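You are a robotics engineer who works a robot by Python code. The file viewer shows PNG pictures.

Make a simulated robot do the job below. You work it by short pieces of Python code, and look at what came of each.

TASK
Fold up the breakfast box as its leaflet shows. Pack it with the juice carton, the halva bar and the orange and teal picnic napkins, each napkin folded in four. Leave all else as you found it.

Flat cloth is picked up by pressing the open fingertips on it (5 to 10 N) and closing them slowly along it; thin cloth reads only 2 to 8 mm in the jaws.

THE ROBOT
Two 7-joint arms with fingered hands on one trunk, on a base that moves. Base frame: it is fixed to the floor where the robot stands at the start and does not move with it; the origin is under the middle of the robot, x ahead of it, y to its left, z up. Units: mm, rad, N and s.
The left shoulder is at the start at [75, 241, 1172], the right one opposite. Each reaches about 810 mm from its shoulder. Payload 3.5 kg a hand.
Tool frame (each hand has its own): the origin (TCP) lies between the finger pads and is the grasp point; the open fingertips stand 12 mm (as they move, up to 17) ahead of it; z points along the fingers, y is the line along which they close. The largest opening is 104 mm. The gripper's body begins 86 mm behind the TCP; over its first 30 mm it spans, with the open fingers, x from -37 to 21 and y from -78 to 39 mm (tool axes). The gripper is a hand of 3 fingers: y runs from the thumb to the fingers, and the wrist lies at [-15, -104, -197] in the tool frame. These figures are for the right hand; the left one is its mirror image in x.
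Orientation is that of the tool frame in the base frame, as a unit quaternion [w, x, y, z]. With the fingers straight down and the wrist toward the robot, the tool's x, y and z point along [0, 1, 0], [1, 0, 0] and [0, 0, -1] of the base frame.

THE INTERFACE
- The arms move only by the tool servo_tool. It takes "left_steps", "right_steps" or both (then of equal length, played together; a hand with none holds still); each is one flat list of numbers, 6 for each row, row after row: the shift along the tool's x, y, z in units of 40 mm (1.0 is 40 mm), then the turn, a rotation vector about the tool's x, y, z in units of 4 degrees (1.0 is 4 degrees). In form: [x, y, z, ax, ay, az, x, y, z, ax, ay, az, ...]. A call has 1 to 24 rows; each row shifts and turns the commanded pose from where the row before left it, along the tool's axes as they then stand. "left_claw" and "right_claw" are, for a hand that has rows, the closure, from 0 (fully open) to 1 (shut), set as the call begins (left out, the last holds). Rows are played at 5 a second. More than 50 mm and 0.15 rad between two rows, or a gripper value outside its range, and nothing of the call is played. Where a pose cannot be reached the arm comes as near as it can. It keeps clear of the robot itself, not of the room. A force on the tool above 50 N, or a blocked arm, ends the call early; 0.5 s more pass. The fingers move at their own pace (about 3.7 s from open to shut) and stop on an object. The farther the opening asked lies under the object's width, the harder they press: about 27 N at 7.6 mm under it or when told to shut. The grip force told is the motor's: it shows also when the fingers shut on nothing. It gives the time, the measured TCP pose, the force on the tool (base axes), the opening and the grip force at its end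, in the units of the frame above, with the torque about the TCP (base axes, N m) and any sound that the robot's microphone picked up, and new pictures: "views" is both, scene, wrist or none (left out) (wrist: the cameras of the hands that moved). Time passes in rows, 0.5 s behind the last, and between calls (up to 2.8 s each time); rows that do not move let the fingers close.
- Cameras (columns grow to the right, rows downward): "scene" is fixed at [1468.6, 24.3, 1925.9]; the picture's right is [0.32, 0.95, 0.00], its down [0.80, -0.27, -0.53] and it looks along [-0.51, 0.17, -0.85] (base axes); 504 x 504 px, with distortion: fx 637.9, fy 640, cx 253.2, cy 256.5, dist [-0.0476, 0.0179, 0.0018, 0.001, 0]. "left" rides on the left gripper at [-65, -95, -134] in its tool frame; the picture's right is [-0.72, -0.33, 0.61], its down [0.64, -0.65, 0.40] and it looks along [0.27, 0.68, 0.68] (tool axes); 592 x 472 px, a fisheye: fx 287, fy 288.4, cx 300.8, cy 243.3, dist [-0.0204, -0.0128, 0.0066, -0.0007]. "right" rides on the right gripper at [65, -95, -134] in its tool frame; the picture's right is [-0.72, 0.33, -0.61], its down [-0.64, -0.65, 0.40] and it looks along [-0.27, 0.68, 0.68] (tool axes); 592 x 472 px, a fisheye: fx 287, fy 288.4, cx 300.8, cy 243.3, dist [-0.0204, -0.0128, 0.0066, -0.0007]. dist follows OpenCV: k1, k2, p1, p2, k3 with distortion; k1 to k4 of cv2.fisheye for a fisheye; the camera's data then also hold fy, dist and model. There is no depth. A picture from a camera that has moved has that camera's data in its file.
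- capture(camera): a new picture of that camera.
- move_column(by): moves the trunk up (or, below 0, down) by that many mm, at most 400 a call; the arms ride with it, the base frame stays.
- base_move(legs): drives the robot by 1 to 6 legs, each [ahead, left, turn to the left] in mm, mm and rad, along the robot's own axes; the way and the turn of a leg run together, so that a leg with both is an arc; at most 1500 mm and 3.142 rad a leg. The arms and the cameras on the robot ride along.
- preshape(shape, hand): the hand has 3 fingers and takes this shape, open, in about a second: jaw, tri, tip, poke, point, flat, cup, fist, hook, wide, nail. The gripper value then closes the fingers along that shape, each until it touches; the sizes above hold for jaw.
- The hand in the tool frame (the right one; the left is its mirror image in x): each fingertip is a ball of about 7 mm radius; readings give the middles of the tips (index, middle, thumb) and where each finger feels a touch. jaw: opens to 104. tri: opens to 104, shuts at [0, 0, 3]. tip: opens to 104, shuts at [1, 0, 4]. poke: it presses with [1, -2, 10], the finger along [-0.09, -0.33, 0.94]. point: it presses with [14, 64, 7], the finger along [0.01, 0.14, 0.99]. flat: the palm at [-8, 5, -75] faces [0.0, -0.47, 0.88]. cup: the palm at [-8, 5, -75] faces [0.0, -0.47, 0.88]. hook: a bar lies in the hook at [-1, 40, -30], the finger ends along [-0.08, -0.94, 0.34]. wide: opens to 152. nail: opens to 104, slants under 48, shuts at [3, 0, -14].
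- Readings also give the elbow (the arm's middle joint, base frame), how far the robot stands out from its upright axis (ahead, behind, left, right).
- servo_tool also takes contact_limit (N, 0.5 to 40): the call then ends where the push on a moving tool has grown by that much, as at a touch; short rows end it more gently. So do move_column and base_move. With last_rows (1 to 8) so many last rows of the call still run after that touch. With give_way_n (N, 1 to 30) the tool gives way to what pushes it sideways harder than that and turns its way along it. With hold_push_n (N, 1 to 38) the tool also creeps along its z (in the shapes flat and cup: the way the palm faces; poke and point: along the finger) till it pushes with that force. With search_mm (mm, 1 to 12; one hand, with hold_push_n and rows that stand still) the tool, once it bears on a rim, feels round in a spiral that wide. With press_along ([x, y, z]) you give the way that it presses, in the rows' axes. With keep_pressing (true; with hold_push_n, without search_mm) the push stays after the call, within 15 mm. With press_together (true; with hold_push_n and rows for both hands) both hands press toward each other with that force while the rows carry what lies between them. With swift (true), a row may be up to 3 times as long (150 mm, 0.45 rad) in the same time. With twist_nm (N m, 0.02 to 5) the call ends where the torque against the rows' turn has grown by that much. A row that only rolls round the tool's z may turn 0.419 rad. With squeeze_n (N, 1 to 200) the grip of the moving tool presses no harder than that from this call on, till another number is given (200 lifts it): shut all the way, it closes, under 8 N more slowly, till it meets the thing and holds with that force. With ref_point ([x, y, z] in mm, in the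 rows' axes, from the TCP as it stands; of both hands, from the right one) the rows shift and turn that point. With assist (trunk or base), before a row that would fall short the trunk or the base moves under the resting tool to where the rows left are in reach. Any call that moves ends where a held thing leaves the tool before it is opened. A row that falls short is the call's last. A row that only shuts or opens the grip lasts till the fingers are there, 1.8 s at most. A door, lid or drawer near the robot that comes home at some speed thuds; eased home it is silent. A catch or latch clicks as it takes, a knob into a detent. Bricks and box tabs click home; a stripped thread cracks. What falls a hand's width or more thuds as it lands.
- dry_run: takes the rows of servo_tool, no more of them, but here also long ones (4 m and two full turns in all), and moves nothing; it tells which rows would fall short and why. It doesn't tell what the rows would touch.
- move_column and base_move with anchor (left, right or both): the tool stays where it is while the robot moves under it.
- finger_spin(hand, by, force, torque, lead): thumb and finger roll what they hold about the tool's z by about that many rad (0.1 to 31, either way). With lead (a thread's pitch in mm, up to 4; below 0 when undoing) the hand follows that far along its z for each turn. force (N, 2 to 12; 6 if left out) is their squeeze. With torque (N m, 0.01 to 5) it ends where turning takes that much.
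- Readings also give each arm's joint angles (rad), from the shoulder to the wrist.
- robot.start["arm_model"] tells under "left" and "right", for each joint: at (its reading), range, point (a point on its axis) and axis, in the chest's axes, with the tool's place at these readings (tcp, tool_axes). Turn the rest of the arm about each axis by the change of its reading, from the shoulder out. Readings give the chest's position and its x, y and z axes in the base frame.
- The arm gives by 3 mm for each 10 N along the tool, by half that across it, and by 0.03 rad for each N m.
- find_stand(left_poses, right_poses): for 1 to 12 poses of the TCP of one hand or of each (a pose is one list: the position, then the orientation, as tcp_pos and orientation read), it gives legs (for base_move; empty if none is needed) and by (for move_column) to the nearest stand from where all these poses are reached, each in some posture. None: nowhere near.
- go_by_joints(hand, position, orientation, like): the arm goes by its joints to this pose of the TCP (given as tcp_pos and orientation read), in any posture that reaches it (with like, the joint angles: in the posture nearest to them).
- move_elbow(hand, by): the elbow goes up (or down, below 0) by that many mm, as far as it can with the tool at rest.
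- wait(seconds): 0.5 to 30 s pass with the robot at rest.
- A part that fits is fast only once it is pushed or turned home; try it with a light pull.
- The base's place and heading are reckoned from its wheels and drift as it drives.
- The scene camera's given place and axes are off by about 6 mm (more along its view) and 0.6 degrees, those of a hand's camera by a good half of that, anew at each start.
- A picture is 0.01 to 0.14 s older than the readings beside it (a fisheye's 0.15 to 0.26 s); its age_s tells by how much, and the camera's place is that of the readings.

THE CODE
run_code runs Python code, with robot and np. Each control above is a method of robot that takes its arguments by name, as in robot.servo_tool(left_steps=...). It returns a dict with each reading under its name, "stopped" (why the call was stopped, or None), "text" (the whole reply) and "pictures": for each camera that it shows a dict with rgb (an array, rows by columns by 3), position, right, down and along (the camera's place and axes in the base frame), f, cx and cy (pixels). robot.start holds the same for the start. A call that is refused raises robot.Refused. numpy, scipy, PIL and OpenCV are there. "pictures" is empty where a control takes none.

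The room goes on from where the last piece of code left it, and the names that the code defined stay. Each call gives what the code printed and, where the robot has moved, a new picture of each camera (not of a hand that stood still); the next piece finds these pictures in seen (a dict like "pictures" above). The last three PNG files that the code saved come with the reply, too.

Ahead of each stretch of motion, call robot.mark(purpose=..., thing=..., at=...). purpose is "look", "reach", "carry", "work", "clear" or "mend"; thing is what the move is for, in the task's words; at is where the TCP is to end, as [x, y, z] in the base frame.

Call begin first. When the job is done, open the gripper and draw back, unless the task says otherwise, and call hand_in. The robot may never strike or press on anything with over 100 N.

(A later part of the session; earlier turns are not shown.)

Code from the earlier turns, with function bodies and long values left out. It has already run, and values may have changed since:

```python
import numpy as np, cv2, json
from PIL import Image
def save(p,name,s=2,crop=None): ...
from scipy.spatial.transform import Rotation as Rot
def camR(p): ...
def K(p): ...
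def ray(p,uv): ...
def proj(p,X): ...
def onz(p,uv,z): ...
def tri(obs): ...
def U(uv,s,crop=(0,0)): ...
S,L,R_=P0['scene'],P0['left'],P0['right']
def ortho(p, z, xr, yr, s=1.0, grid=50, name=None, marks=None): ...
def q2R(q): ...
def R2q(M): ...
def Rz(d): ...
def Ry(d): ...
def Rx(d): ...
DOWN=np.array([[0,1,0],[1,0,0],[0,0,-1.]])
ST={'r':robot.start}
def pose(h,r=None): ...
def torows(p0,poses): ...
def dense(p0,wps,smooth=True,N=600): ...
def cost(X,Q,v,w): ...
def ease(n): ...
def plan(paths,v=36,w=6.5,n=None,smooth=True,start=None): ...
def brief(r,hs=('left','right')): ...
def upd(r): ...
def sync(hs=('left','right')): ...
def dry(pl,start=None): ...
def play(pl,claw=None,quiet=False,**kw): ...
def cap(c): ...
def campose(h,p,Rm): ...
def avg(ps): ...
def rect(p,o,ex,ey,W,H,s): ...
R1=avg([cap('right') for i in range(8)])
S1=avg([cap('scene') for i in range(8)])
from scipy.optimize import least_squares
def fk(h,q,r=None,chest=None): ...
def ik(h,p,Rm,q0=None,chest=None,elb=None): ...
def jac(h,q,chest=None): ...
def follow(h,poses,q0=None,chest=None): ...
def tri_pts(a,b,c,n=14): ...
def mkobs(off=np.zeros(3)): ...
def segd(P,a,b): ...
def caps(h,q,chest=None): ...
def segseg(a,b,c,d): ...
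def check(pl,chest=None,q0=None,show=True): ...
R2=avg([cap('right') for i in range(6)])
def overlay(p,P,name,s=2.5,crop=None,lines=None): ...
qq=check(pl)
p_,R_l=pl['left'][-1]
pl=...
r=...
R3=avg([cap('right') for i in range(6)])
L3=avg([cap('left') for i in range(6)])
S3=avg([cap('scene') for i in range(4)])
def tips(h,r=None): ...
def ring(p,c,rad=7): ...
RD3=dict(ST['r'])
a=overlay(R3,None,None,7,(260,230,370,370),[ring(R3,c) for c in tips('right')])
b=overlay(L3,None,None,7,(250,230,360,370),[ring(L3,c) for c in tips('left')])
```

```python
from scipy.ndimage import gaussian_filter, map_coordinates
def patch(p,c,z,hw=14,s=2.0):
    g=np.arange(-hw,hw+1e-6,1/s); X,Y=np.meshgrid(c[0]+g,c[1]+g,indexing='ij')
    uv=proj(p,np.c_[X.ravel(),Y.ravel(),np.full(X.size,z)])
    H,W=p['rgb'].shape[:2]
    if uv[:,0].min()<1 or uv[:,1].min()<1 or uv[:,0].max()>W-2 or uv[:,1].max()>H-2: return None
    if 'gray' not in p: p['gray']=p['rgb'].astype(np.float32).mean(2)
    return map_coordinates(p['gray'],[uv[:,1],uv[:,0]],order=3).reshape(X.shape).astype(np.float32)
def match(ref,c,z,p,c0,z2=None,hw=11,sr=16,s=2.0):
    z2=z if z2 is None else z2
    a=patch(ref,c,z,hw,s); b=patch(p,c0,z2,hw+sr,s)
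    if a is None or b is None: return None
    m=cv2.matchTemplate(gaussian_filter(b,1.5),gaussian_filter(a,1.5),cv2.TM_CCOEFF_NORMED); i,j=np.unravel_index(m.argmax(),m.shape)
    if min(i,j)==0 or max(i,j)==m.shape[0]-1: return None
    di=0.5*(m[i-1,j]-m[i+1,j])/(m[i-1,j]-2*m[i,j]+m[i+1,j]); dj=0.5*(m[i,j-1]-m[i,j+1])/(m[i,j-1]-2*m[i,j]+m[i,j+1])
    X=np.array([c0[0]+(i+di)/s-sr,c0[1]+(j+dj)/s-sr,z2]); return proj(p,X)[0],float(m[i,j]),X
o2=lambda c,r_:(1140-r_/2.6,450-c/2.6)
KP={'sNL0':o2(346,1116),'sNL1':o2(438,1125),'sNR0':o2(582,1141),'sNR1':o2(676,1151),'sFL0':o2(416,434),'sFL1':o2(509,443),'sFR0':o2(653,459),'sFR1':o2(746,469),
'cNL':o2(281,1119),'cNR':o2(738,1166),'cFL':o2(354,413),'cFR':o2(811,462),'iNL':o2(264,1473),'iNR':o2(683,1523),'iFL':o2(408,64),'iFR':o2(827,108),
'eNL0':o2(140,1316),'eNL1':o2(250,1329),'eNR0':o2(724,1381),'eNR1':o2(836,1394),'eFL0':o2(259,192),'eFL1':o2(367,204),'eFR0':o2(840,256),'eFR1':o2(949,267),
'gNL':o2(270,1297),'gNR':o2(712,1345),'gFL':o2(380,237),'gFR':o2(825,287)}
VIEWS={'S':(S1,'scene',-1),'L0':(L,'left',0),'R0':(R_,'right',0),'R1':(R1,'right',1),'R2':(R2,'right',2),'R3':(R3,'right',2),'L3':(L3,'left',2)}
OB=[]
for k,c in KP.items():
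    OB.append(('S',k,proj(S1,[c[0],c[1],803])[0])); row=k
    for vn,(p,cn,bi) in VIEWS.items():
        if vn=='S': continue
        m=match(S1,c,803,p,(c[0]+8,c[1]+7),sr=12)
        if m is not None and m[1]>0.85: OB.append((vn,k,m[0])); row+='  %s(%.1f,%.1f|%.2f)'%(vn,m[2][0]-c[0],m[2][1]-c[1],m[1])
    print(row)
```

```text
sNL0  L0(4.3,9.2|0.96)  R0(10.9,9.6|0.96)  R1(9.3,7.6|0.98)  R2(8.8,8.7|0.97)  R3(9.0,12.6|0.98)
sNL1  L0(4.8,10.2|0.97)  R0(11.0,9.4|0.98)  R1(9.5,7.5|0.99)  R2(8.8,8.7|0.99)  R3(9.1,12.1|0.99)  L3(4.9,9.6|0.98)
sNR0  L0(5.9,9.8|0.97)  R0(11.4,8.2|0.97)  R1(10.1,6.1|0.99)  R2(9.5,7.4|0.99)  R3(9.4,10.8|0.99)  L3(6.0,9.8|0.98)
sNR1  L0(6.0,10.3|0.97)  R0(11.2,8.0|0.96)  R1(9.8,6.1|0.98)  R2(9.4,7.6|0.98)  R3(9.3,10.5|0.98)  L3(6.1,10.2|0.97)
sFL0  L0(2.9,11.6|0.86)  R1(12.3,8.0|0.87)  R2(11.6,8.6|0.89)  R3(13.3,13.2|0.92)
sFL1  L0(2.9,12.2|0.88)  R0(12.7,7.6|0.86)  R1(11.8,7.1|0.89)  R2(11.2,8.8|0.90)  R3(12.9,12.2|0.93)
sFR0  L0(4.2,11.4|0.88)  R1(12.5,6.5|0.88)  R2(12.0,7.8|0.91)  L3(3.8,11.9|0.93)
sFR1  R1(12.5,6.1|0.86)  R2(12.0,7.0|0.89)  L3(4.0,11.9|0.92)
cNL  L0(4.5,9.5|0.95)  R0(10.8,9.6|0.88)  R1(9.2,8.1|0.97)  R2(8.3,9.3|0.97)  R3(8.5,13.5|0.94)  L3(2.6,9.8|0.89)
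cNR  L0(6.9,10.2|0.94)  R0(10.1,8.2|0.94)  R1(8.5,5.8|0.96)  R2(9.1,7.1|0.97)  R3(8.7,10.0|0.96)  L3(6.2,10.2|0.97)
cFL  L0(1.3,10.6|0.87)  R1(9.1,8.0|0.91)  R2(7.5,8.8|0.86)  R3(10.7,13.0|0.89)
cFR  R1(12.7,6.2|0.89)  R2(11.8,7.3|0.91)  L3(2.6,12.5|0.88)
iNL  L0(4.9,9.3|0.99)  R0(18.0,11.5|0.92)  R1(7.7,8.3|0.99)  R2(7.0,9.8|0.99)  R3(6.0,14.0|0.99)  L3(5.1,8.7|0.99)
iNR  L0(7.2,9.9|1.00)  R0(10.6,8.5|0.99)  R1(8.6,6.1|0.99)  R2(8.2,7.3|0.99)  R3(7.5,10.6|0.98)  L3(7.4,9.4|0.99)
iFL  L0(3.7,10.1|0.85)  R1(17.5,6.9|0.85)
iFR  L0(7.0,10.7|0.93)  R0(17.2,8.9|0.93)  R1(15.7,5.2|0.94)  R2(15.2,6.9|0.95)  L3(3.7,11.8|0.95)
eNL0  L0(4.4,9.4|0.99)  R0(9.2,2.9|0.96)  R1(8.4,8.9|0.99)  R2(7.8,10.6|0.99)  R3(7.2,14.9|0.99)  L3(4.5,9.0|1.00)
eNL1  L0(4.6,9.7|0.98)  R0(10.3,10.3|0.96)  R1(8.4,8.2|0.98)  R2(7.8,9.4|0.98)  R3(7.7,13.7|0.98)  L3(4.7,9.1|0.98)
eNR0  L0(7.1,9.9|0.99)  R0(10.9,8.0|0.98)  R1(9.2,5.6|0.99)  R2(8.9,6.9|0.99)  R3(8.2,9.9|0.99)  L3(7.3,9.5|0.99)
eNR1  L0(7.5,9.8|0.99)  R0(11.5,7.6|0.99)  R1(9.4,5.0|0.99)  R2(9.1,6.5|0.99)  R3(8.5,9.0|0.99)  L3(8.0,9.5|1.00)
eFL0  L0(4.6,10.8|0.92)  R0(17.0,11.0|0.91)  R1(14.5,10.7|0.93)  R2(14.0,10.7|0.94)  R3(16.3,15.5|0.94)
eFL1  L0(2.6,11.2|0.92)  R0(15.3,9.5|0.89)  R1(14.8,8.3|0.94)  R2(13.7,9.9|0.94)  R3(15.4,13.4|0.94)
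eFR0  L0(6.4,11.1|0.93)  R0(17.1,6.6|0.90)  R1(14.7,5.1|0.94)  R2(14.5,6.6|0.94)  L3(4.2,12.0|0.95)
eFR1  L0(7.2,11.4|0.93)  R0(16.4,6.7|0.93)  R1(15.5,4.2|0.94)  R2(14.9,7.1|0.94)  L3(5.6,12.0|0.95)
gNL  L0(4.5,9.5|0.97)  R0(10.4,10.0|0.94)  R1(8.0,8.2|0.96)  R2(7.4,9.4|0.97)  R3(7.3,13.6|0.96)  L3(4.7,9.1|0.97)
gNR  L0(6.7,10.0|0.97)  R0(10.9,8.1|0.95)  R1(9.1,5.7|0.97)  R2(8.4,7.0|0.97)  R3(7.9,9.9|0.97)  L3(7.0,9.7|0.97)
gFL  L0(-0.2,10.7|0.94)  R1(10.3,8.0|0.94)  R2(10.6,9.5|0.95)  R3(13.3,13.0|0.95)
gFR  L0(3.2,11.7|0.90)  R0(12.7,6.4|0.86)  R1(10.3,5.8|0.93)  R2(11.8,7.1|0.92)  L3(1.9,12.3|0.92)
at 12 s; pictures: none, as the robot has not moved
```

```python
CAL={'scene':np.zeros(6),'left':np.zeros(6),'right':np.zeros(6)}
def corr(p,c,b=None,ctr=(100,140)):
    q=dict(p); M=camR(p); M2=Rot.from_rotvec(c[:3]).as_matrix()@M; pos=p['position']+M.T@c[3:6]
    if b is not None:
        Z=Rot.from_rotvec([0,0,b[2]]).as_matrix(); o=np.array([ctr[0],ctr[1],0]); pos=Z@(pos-o)+o+[b[0],b[1],0]; M2=M2@Z.T
    q['position']=pos; q['right'],q['down'],q['along']=M2; return q
names=list(KP); vnames=list(VIEWS)
def runBA(extra=None):
    nv=len(vnames)
    def un(x):
        cal={'scene':x[0:6],'left':x[6:12],'right':x[12:18]}; B={0:x[18:21],1:x[21:24],2:None,-1:None}; z=x[24]
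        pv=x[25:25+6*nv].reshape(nv,6); Pn=x[25+6*nv:].reshape(-1,2); return cal,B,z,pv,Pn
    byv={v:[(names.index(k),uv) for vv,k,uv in OB if vv==v] for v in vnames}
    def f(x):
        cal,B,z,pv,Pn=un(x); e=[]
        for i,v in enumerate(vnames):
            p,cn,bi=VIEWS[v]; q=corr(p,cal[cn]+pv[i],B[bi]); idx=[a for a,_ in byv[v]]
            e.append(((proj(q,np.c_[Pn[idx],np.full(len(idx),z)])-np.array([u for _,u in byv[v]]))/0.35).ravel())
        e+=[cal['scene']/np.r_[[0.008]*3,5,5,9],cal['left']/np.r_[[0.004]*3,[2.5]*3],cal['right']/np.r_[[0.004]*3,[2.5]*3],B[0]/[5,5,0.006],B[1]/[3,3,0.004],(pv/np.r_[[0.001]*3,[0.5]*3]).ravel()]
        if extra: e.append(extra(cal,z))
        return np.concatenate(e)
    x0=np.r_[np.zeros(24),803,np.zeros(6*nv),np.array([np.array(KP[k])+8 for k in names]).ravel()]
    s=least_squares(f,x0,loss='soft_l1',f_scale=1.5,x_scale=np.r_[np.tile([.003]*3+[3]*3,3),3,3,.003,3,3,.003,3,np.tile([.001]*3+[1]*3,nv),np.ones(2*len(names))])
    sd=np.sqrt(np.diag(np.linalg.inv(s.jac.T@s.jac)))
    cal,B,z,pv,Pn=un(s.x); print('rms',np.sqrt(np.mean(s.fun**2)),'z',z,sd[24],'pt sd',sd[25+6*nv:25+6*nv+2])
    for k in cal: print(k,np.degrees(cal[k][:3]).round(2).tolist(),cal[k][3:])
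    print(B[0][:2],B[1][:2]); return cal,z,dict(zip(names,Pn))
cal,zb,PT=runBA(); CAL.update(cal)
ctr=np.mean([PT[k] for k in ('cNL','cNR','cFL','cFR','sNL0','sNL1','sNR0','sNR1','sFL0','sFL1','sFR0','sFR1')],0)
d=sum(PT[k] for k in names if k[1]=='F')-sum(PT[k] for k in names if k[1]=='N'); th=np.degrees(np.arctan2(d[1],d[0]))
print(ctr,th)
for k in names: print(k,PT[k],Rz(-th)[:2,:2]@(PT[k]-ctr))
```

```text
rms 0.7786366121652579 z 804.1414442699778 2.4370109459944302 pt sd [1.4 1.1]
scene [0.07, -0.39, 0.41] [ 0.9 -2.3  2.7]
left [0.02, 0.08, -0.27] [ 0.9 -1.5 -2.9]
right [-0.06, 0.1, 0.12] [-3.2  0.2  0.1]
[-0.3 -0.9] [-0.1  0.1]
[838.7 249.7] -5.721199482700231
sNL0 [714.2 325.7] [-131.4   63.2]
sNL1 [711.  290.7] [-131.1   28. ]
sNR0 [705.6 235. ] [-130.9  -27.9]
sNR1 [701.8 199.3] [-131.2  -63.8]
sFL0 [975.3 300.2] [130.9  63.9]
sFL1 [971.9 264.4] [131.1  27.9]
sFR0 [966.4 209. ] [131.1 -27.7]
sFR1 [962.7 173.2] [131.1 -63.8]
cNL [712.5 350.9] [-135.6   88.1]
cNR [695.7 175.4] [-134.8  -88.2]
cFL [981.7 324. ] [134.9  88.2]
cFR [965.1 148.6] [135.9 -88. ]
iNL [577.2 357.3] [-270.9   81. ]
iNR [559.7 196.2] [-272.2  -81. ]
iFL [1117.4  303. ] [272.1  80.8]
iFR [1101.3  142.4] [272.  -80.6]
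eNL0 [637.2 405.1] [-215.9  134.5]
eNL1 [632.4 362.8] [-216.5   92. ]
eNR0 [614.1 180.3] [-216.5  -91.4]
eNR1 [609.6 137.2] [-216.7 -134.7]
eFL0 [1068.1  361.2] [217.2 133.8]
eFL1 [1063.5  319.2] [216.8  91.6]
eFR0 [1044.9  137.1] [216.5 -91.5]
eFR1 [1041.    95.5] [ 216.7 -133.2]
gNL [644.4 355.1] [-203.8   85.5]
gNR [627.5 185. ] [-203.6  -85.4]
gFL [1049.9  314.3] [203.8  85.3]
gFR [1031.7  143.1] [202.7 -86.8]
at 12 s; pictures: none, as the robot has not moved
```

```python
def cc(p,cn): return corr(p,CAL[cn])
def look(cn,n=5): return cc(avg([cap(cn) for i in range(n)]),cn)
BX={'c':np.array([838.7,249.7,804.]),'th':-5.72}
def B(u,v,w=0): return BX['c']+Rz(BX['th'])@np.array([u,v,w],float)
def Binv(X): return (np.array(X)-BX['c'])@Rz(BX['th'])
def bortho(p,ur,vr,s,name,w=0,grid=10):
    us=np.arange(ur[1],ur[0],-1/s); vs=np.arange(vr[1],vr[0],-1/s); V,Uu=np.meshgrid(vs,us)
    X=BX['c']+np.c_[Uu.ravel(),V.ravel(),np.full(V.size,w)]@Rz(BX['th']).T
    uv=proj(p,X).astype(np.float32)
    im=cv2.remap(np.ascontiguousarray(p['rgb']),uv[:,0].reshape(V.shape),uv[:,1].reshape(V.shape),cv2.INTER_CUBIC)
    ov=im.copy()
    for u in range(int(np.ceil(ur[0]/grid))*grid,int(ur[1]),grid):
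        r=int(round((ur[1]-u)*s)); cv2.line(ov,(0,r),(im.shape[1],r),(0,255,255),1)
        for I in(im,ov): cv2.putText(I,str(u),(2,r-2),0,0.4,(255,255,0),1)
    for v in range(int(np.ceil(vr[0]/grid))*grid,int(vr[1]),grid):
        c=int(round((vr[1]-v)*s)); cv2.line(ov,(c,0),(c,im.shape[0]),(0,255,255),1)
        for I in(im,ov): cv2.putText(I,str(v),(c+2,12),0,0.4,(255,255,0),1)
    im=cv2.addWeighted(im,0.8,ov,0.2,0)
    if name: Image.fromarray(im).save(name)
    return im
R3c=cc(R3,'right'); L3c=cc(L3,'left')
bortho(R3c,(-285,-60),(-165,30),6,'o1.png'); bortho(L3c,(-285,-60),(-165,165),4.5,'o2.png');
```

```text
at 12 s; pictures: o1.png, o2.png
```

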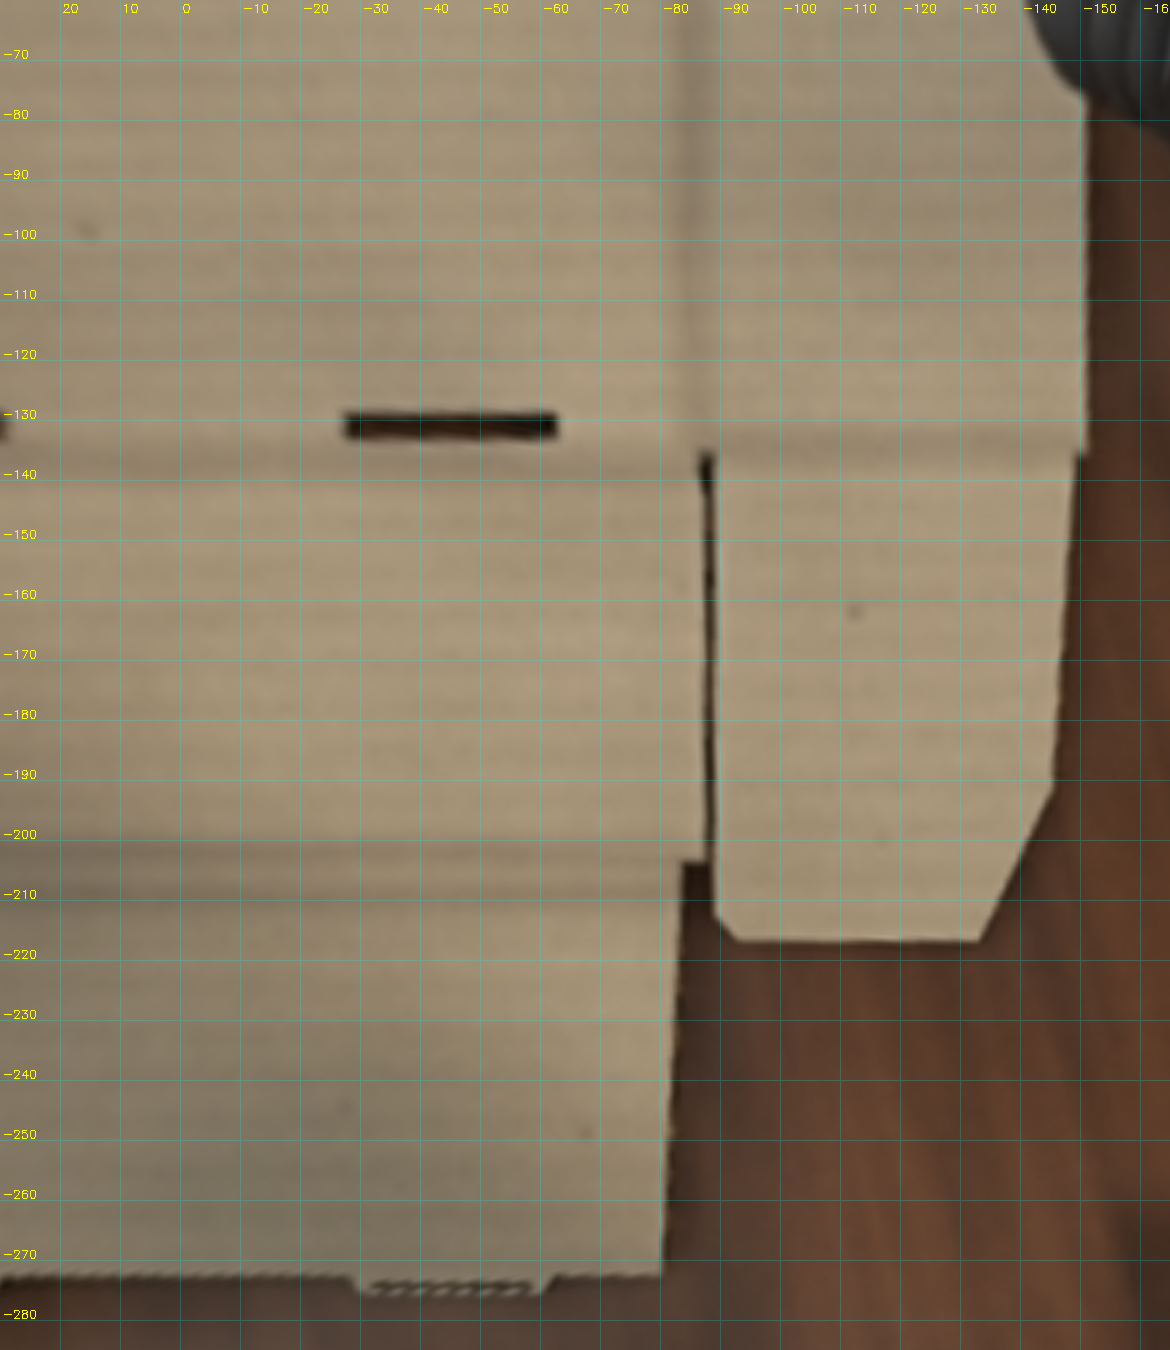

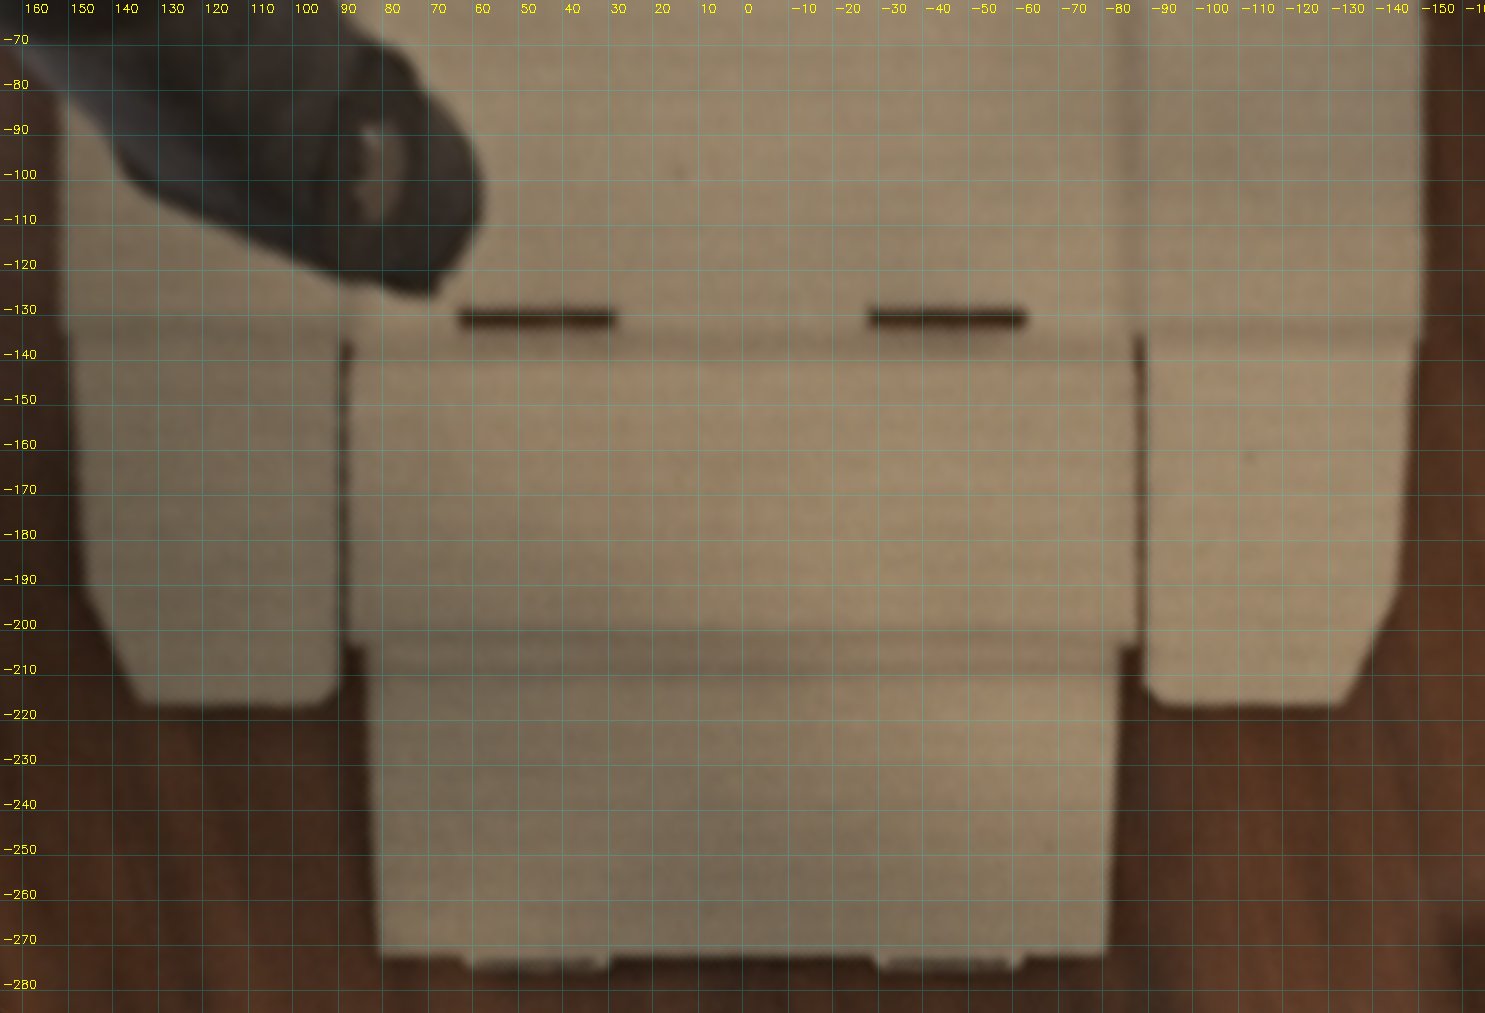

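```python
p_,Rm_=pose('right',RD3)
for nm,a,b in [('thumbIP',(510,1075),(948,597)),('idxDIP',(775,408),(385,805)),('idxPIP',(925,228),(228,768)),('thumbtip',(612,905),(795,645)),('idxtip',(738,562),(500,752))]:
    X,e=tri([(R3c,U(a,6,(200,170))),(L3c,U(b,9,(340,110)))]); print(nm,Rm_.T@(X-p_),e)
THUMB=np.array([1.4,-21.7,-14.6])
def tcp_for(X,Rm,off): return np.array(X,float)-Rm@np.array(off,float)
Rs=Rz(48)@Ry(-9)@DOWN
Rh=Rz(-15)@DOWN
hold=B(-70,38,25)
pl=plan({'left':[(hold+[-25,0,60],Rh),(hold,Rh)],'right':[(tcp_for(B(-112,-166,22),Rs,THUMB),Rs)]})
qq=check(pl)
arc=[(tcp_for(B(-105,-85.5-70*np.cos(a),70*np.sin(a)+5),Rs,THUMB),Rs) for a in np.radians(np.arange(0,121,15))]
check(plan({'right':arc},start={'right':pl['right'][-1]}),q0=qq);
```

```text
thumbIP [  8.1 -43.8 -21.3] [0.4, 0.4]
idxDIP [  7.6  38.7 -19. ] [0.1, 0.1]
idxPIP [ 10.1  52.1 -40.3] [0.2, 0.2]
thumbtip [  2.1 -21.5 -15.2] [0.5, 0.5]
idxtip [  2.1  22.4 -14.2] [0.2, 0.2]
left n 9 maxerr 0.0 {'stand': (23, 'fore', 3), 'shelf': (299, 'cam', 8), 'table': (111, 'wr', 8)} elbow [414.9 430.6 990.8] q [0.99, 0.21, -0.57, 1.12, 0.46, -1.15, 0.15] margin 0.17
right n 9 maxerr 0.0 {'stand': (349, 'hand', 5), 'shelf': (28, 'fore', 8), 'table': (88, 'wr', 8)} elbow [ 406.1 -135.1  977. ] q [0.95, 0.19, -0.74, 1.18, 0.85, -0.94, -0.32] margin 0.56
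 arms apart (119, 'hand', 'hand', 6)
right n 7 maxerr 0.0 {'stand': (257, 'hand', 6), 'shelf': (30, 'fore', 0), 'table': (77, 'wr', 0)} elbow [ 437.5  -41.9 1026.8] q [1.15, -0.12, -0.79, 0.85, 0.75, -0.9, -0.22] margin 0.29
 arms apart (6, 'hand', 'hand', 6)
at 12 s; pictures: none, as the robot has not moved
```

```python
def arcR(u,a0,a1,yaw0,yaw1,tilt0,tilt1,step=12):
    out=[]
    for a in np.linspace(a0,a1,int(abs(a1-a0)/step)+1):
        f=np.clip((a-25)/80,0,1); Rm=Rz(yaw0+(yaw1-yaw0)*f)@Ry(-(tilt0+(tilt1-tilt0)*f))@DOWN
        rr=np.interp(a,[0,30,90,130],[70,66,56,54]); n=np.interp(a,[0,30,90],[-5,2,10])
        c,s=np.cos(np.radians(a)),np.sin(np.radians(a))
        out.append((tcp_for(B(u,-85.5-rr*c-n*s,rr*s-n*c),Rm,THUMB),Rm))
    return out
Rs=Rz(48)@Ry(-6)@DOWN
for hu,hv,hy in [(-60,45,-25),(-90,45,-10),(-50,40,-35),(-70,50,-20)]:
    Rh=Rz(hy)@DOWN; hold=B(hu,hv,11)
    pl=plan({'left':[(hold+[-25,-10,60],Rh),(hold,Rh)],'right':[(tcp_for(B(-122,-166,8),Rs,THUMB),Rs)]})
    print('---',hu,hv,hy); qq=check(pl)
    check(plan({'right':arcR(-118,0,120,48,26,6,15)},start={'right':pl['right'][-1]}),q0=qq)
```

```text
--- -60 45 -25
left n 9 maxerr 0.0 {'stand': (20, 'fore', 3), 'shelf': (298, 'hand', 0), 'table': (97, 'wr', 8)} elbow [ 424.3  427.6 1003. ] q [1.04, 0.2, -0.54, 0.94, 0.63, -1.05, -0.15] margin 0.18
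right n 9 maxerr 0.0 {'stand': (339, 'hand', 8), 'shelf': (36, 'fore', 8), 'table': (76, 'wr', 8)} elbow [ 404.5 -132.2  974.6] q [0.94, 0.18, -0.76, 1.17, 0.82, -0.96, -0.29] margin 0.56
 arms apart (111, 'fing', 'hand', 3)
right n 7 maxerr 0.0 {'stand': (259, 'cam', 6), 'shelf': (43, 'fore', 0), 'table': (75, 'wr', 0)} elbow [400.1 -59.  970.3] q [0.92, -0.06, -0.78, 1.21, 0.18, -0.95, 0.38] margin 0.34
 arms apart (50, 'hand', 'hand', 6)
--- -90 45 -10
left n 9 maxerr 0.0 {'stand': (31, 'fore', 0), 'shelf': (293, 'cam', 4), 'table': (97, 'wr', 8)} elbow [397.4 442.4 973.1] q [0.91, 0.25, -0.58, 1.25, 0.39, -1.18, 0.29] margin 0.16
right n 9 maxerr 0.0 {'stand': (339, 'hand', 8), 'shelf': (36, 'fore', 8), 'table': (76, 'wr', 8)} elbow [ 404.5 -132.2  974.6] q [0.94, 0.18, -0.76, 1.17, 0.82, -0.96, -0.29] margin 0.56
 arms apart (116, 'hand', 'hand', 5)
right n 7 maxerr 0.0 {'stand': (259, 'cam', 6), 'shelf': (43, 'fore', 0), 'table': (75, 'wr', 0)} elbow [400.1 -59.  970.3] q [0.92, -0.06, -0.78, 1.21, 0.18, -0.95, 0.38] margin 0.34
 arms apart (32, 'cam', 'cam', 6)
--- -50 40 -35
left n 9 maxerr 0.0 {'stand': (15, 'fore', 3), 'shelf': (289, 'hand', 6), 'table': (97, 'wr', 8)} elbow [ 440.7  414.  1026.3] q [1.14, 0.15, -0.53, 0.73, 0.78, -1.02, -0.46] margin 0.19
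right n 9 maxerr 0.0 {'stand': (339, 'hand', 8), 'shelf': (36, 'fore', 8), 'table': (76, 'wr', 8)} elbow [ 404.5 -132.2  974.6] q [0.94, 0.18, -0.76, 1.17, 0.82, -0.96, -0.29] margin 0.56
 arms apart (104, 'hand', 'hand', 5)
right n 7 maxerr 0.0 {'stand': (259, 'cam', 6), 'shelf': (43, 'fore', 0), 'table': (75, 'wr', 0)} elbow [400.1 -59.  970.3] q [0.92, -0.06, -0.78, 1.21, 0.18, -0.95, 0.38] margin 0.34
 arms apart (48, 'hand', 'hand', 6)
--- -70 50 -20
left n 9 maxerr 0.0 {'stand': (22, 'fore', 3), 'shelf': (299, 'hand', 0), 'table': (97, 'wr', 8)} elbow [413.8 436.4 991. ] q [0.99, 0.23, -0.55, 1.06, 0.55, -1.09, -0.0] margin 0.17
right n 9 maxerr 0.0 {'stand': (339, 'hand', 8), 'shelf': (36, 'fore', 8), 'table': (76, 'wr', 8)} elbow [ 404.5 -132.2  974.6] q [0.94, 0.18, -0.76, 1.17, 0.82, -0.96, -0.29] margin 0.56
 arms apart (117, 'fing', 'hand', 4)
right n 7 maxerr 0.0 {'stand': (259, 'cam', 6), 'shelf': (43, 'fore', 0), 'table': (75, 'wr', 0)} elbow [400.1 -59.  970.3] q [0.92, -0.06, -0.78, 1.21, 0.18, -0.95, 0.38] margin 0.34
 arms apart (53, 'hand', 'hand', 6)
at 12 s; pictures: none, as the robot has not moved
```

```python
Rh=Rz(-18)@DOWN; hold=B(-72,42,20)
pl=plan({'left':[((715,258,900),Rh),(hold+[0,0,22],Rh),(hold,Rh)],'right':[(tcp_for(B(-120,-166,40),Rs,THUMB),Rs),(tcp_for(B(-120,-166,16),Rs,THUMB),Rs)]},v=30)
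check(pl)
robot.mark(purpose='reach',thing='breakfast box',at=[float(x) for x in pl['right'][-1][0]])
r=play(pl)
def press(h,n,rows=5,keep=False,**kw):
    a={h+'_steps':[0.]*6*rows,'hold_push_n':n}; a.update(kw)
    if keep: a['keep_pressing']=True
    r=upd(robot.servo_tool(**a)); brief(r); return r
print(Binv(tips('left')),Binv(tips('right')))
```

```text
left n 11 maxerr 0.0 {'stand': (33, 'fore', 0), 'shelf': (278, 'cam', 5), 'table': (106, 'wr', 10)} elbow [413.7 436.2 990.8] q [0.99, 0.23, -0.57, 1.11, 0.52, -1.12, 0.08] margin 0.16
right n 11 maxerr 0.0 {'stand': (342, 'hand', 10), 'shelf': (35, 'fore', 8), 'table': (84, 'wr', 10)} elbow [ 406.7 -132.2  977.2] q [0.95, 0.18, -0.75, 1.18, 0.82, -0.98, -0.29] margin 0.57
 arms apart (80, 'hand', 'hand', 5)
t=14.6 stopped=None
 left p=[771.  299.1 823.7] err=[-0.2  0.4 -0.3]/0.2deg F=[-0.3, 0.2, 0.9] w=42.5 g=0.1 el=[414.0, 436.0, 991.0]
 right p=[719.  112.9 807.8] err=[-0.3  0.2  0.1]/0.3deg F=[-0.1, 0.1, 0.0] w=29.4 g=0.2 el=[406.0, -132.0, 977.0]
  * left joints allow a turn about the tool's z of: [0.698, -1.396]
  * right joints allow a turn about the tool's z of: [1.92, -0.698]
[[ -46.9   30.7   15.7]
 [ -42.6   47.3   15.6]
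 [-101.    48.7   17.1]] [[ -95.4 -130.7   20.1]
 [-103.9 -160.5   50.4]
 [-120.3 -165.8   16. ]]
at 15 s; pictures: scene, right, left
```

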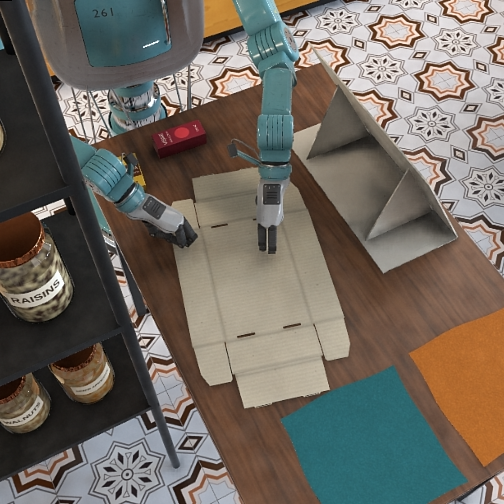

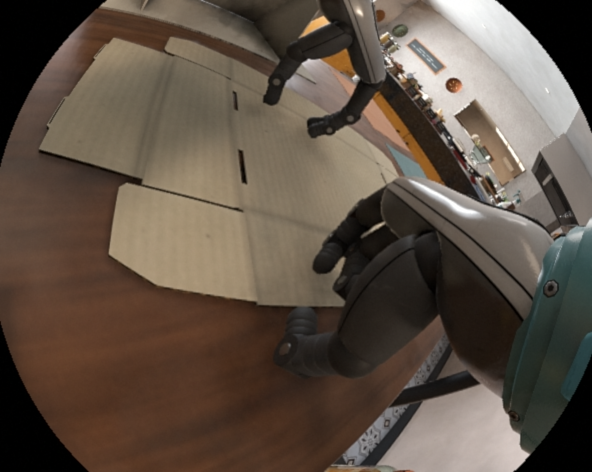

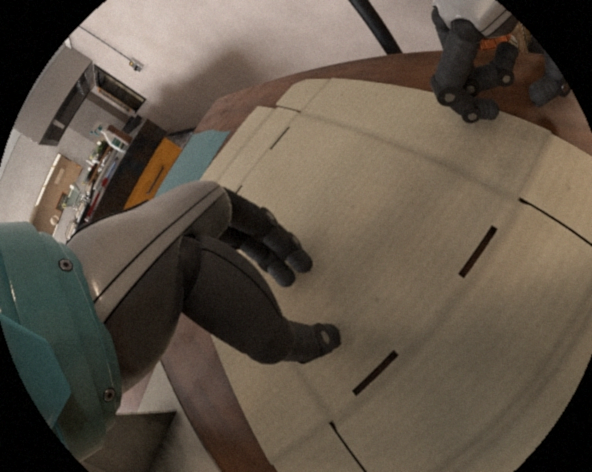

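```python
R4=avg([cap('right') for i in range(5)]); L4=avg([cap('left') for i in range(5)])
robot.mark(purpose='work',thing='breakfast box',at=[771,299,813])
r=press('left',10,rows=6,keep=True); print(Binv(tips('left')))
robot.mark(purpose='work',thing='breakfast box',at=[719,113,798])
r=press('right',3,rows=6); print(Binv(tips('right')))
Lk=look('left'); Rk=look('right')
save(Lk,'l.png',8,(420,40,590,150)); save(Rk,'r.png',7,(200,220,400,400))
```

```text
t=16.3 stopped=None
 left p=[772.  298.7 814.5] err=[ 0.8  0.  -9.5]/0.2deg F=[-0.4, 0.8, 10.8] w=42.2 g=0.2 el=[413.0, 433.0, 989.0]
 right p=[718.7 112.5 808.4] err=[-0.6 -0.2  0.7]/0.3deg F=[-0.2, 0.1, 0.2] w=29.4 g=0.1 el=[406.0, -132.0, 977.0]
  * left_mean force: [-0.56, 0.72, 5.49]
  * left_still pressing with: 10
  * left_touch: [[-10.2, 29.0, 11.6], None, [-4.3, -33.1, 12.0]]
  * right_mean force: [-0.18, 0.06, 0.11]
  * left joints allow a turn about the tool's z of: [0.698, -1.396]
[[ -45.9   30.3    6.1]
 [ -41.6   47.     6.5]
 [-100.    48.4    7.8]]
t=17.8 stopped=None
 left p=[772.1 298.2 814.3] err=[ 0.9 -0.5 -9.7]/0.4deg F=[-0.9, 1.3, 9.7] w=43.4 g=0.0 el=[413.0, 433.0, 989.0]
 right p=[719.  113.1 801.5] err=[-0.3  0.4 -6.2]/0.3deg F=[-0.1, 0.3, 0.2] w=29.4 g=0.1 el=[405.0, -130.0, 975.0]
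  * left_mean force: [-0.93, 1.49, 9.8]
  * left_still pressing with: 10
  * left_touch: [[-9.6, 28.7, 12.7], [8.3, 26.2, 12.8], [-2.9, -33.4, 10.4]]
  * right_mean force: [-0.02, 0.18, 0.0]
  * right joints allow a turn about the tool's z of: [1.92, -0.698]
[[ -95.5 -130.6   13.8]
 [-103.9 -160.3   44.1]
 [-120.4 -165.6    9.7]]
at 18 s; pictures: scene, right, left, l.png, r.png
```

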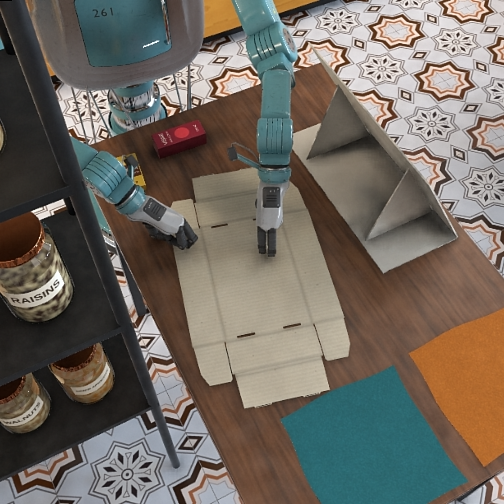

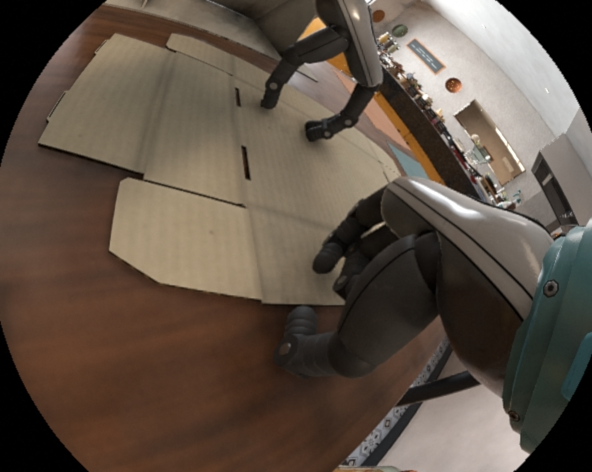

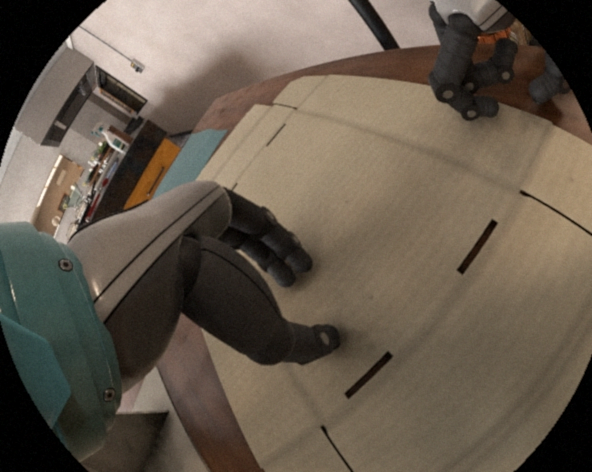

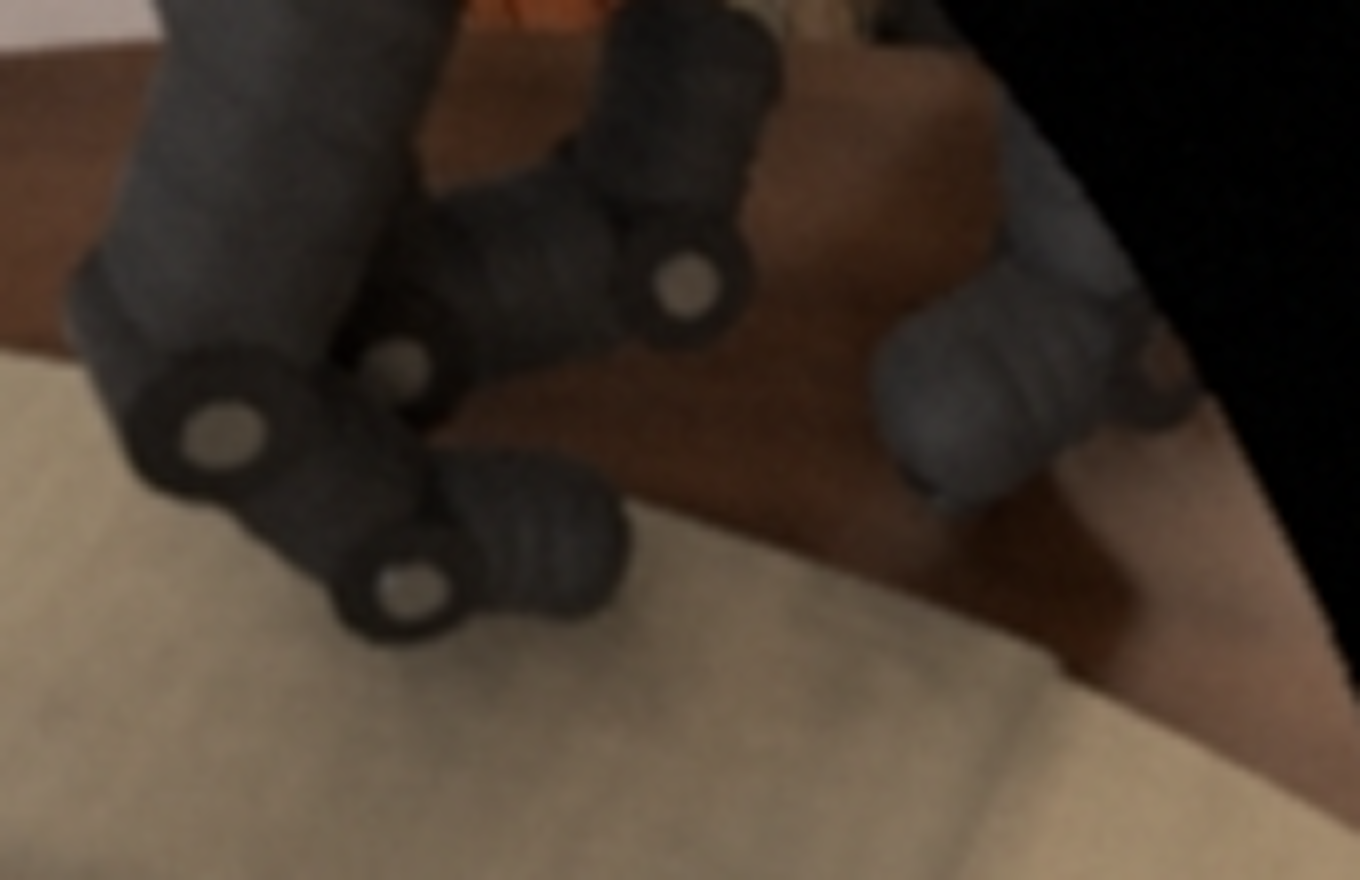

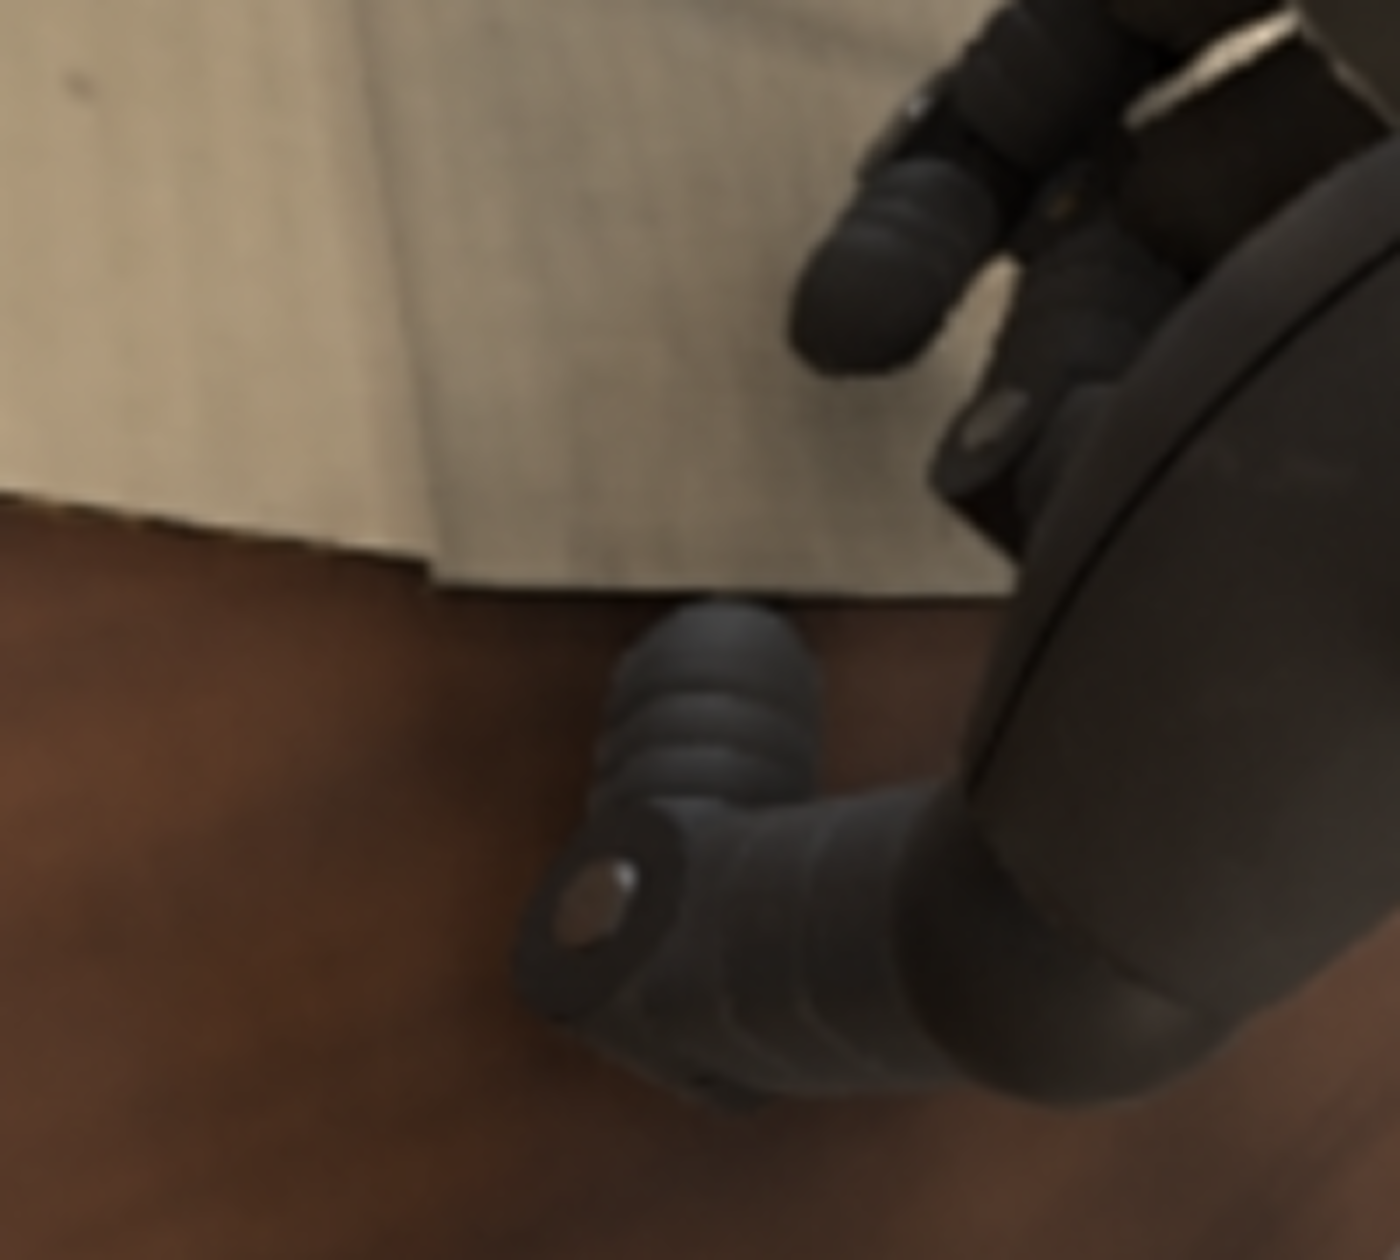

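```python
r=press('right',3,rows=7); print(Binv(tips('right')),r['right_fingertips'])
Lk=look('left'); Rk=look('right')
save(Lk,'l.png',8,(420,40,590,150)); save(Rk,'r.png',7,(200,220,400,400))
print(robot.dry_run(right_steps=[0.]*6)['text'],tips('right'))
```

```text
t=19.5 stopped=None
 left p=[772.  298.1 815. ] err=[ 0.8 -0.6 -9. ]/0.3deg F=[-0.4, 0.9, 9.7] w=39.7 g=0.0 el=[413.0, 433.0, 989.0]
 right p=[720.  113.7 794.6] err=[  0.7   1.  -13.1]/0.4deg F=[-1.3, -0.6, 3.8] w=29.4 g=0.1 el=[405.0, -127.0, 975.0]
  * left_mean force: [-0.47, 1.31, 9.95]
  * left_still pressing with: 10
  * left_touch: [[-10.3, 29.1, 12.3], None, [-2.9, -33.5, 11.7]]
  * right_mean force: [-0.23, -0.14, 0.62]
  * right_touch: [None, None, [-2.4, -23.5, -8.2]]
  * right joints allow a turn about the tool's z of: [1.92, -0.698]
[[ -94.6 -129.8    6.9]
 [-103.1 -159.6   37.2]
 [-120.6 -164.5    4.1]] [[2.1, 21.5, -14.1], [-8.8, -4.1, -47.3], [2.6, -21.9, -16.0]]
every row is in reach
right fingertips at the last pose, as now bent (base frame): [[733.0, 131.0, 808.0], [721.0, 102.0, 838.0], [703.0, 98.0, 806.0]] [[731.7 129.9 810.9]
 [720.2 101.2 841.2]
 [702.3  98.1 808.1]]
at 20 s; pictures: scene, right, left, l.png, r.png
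```

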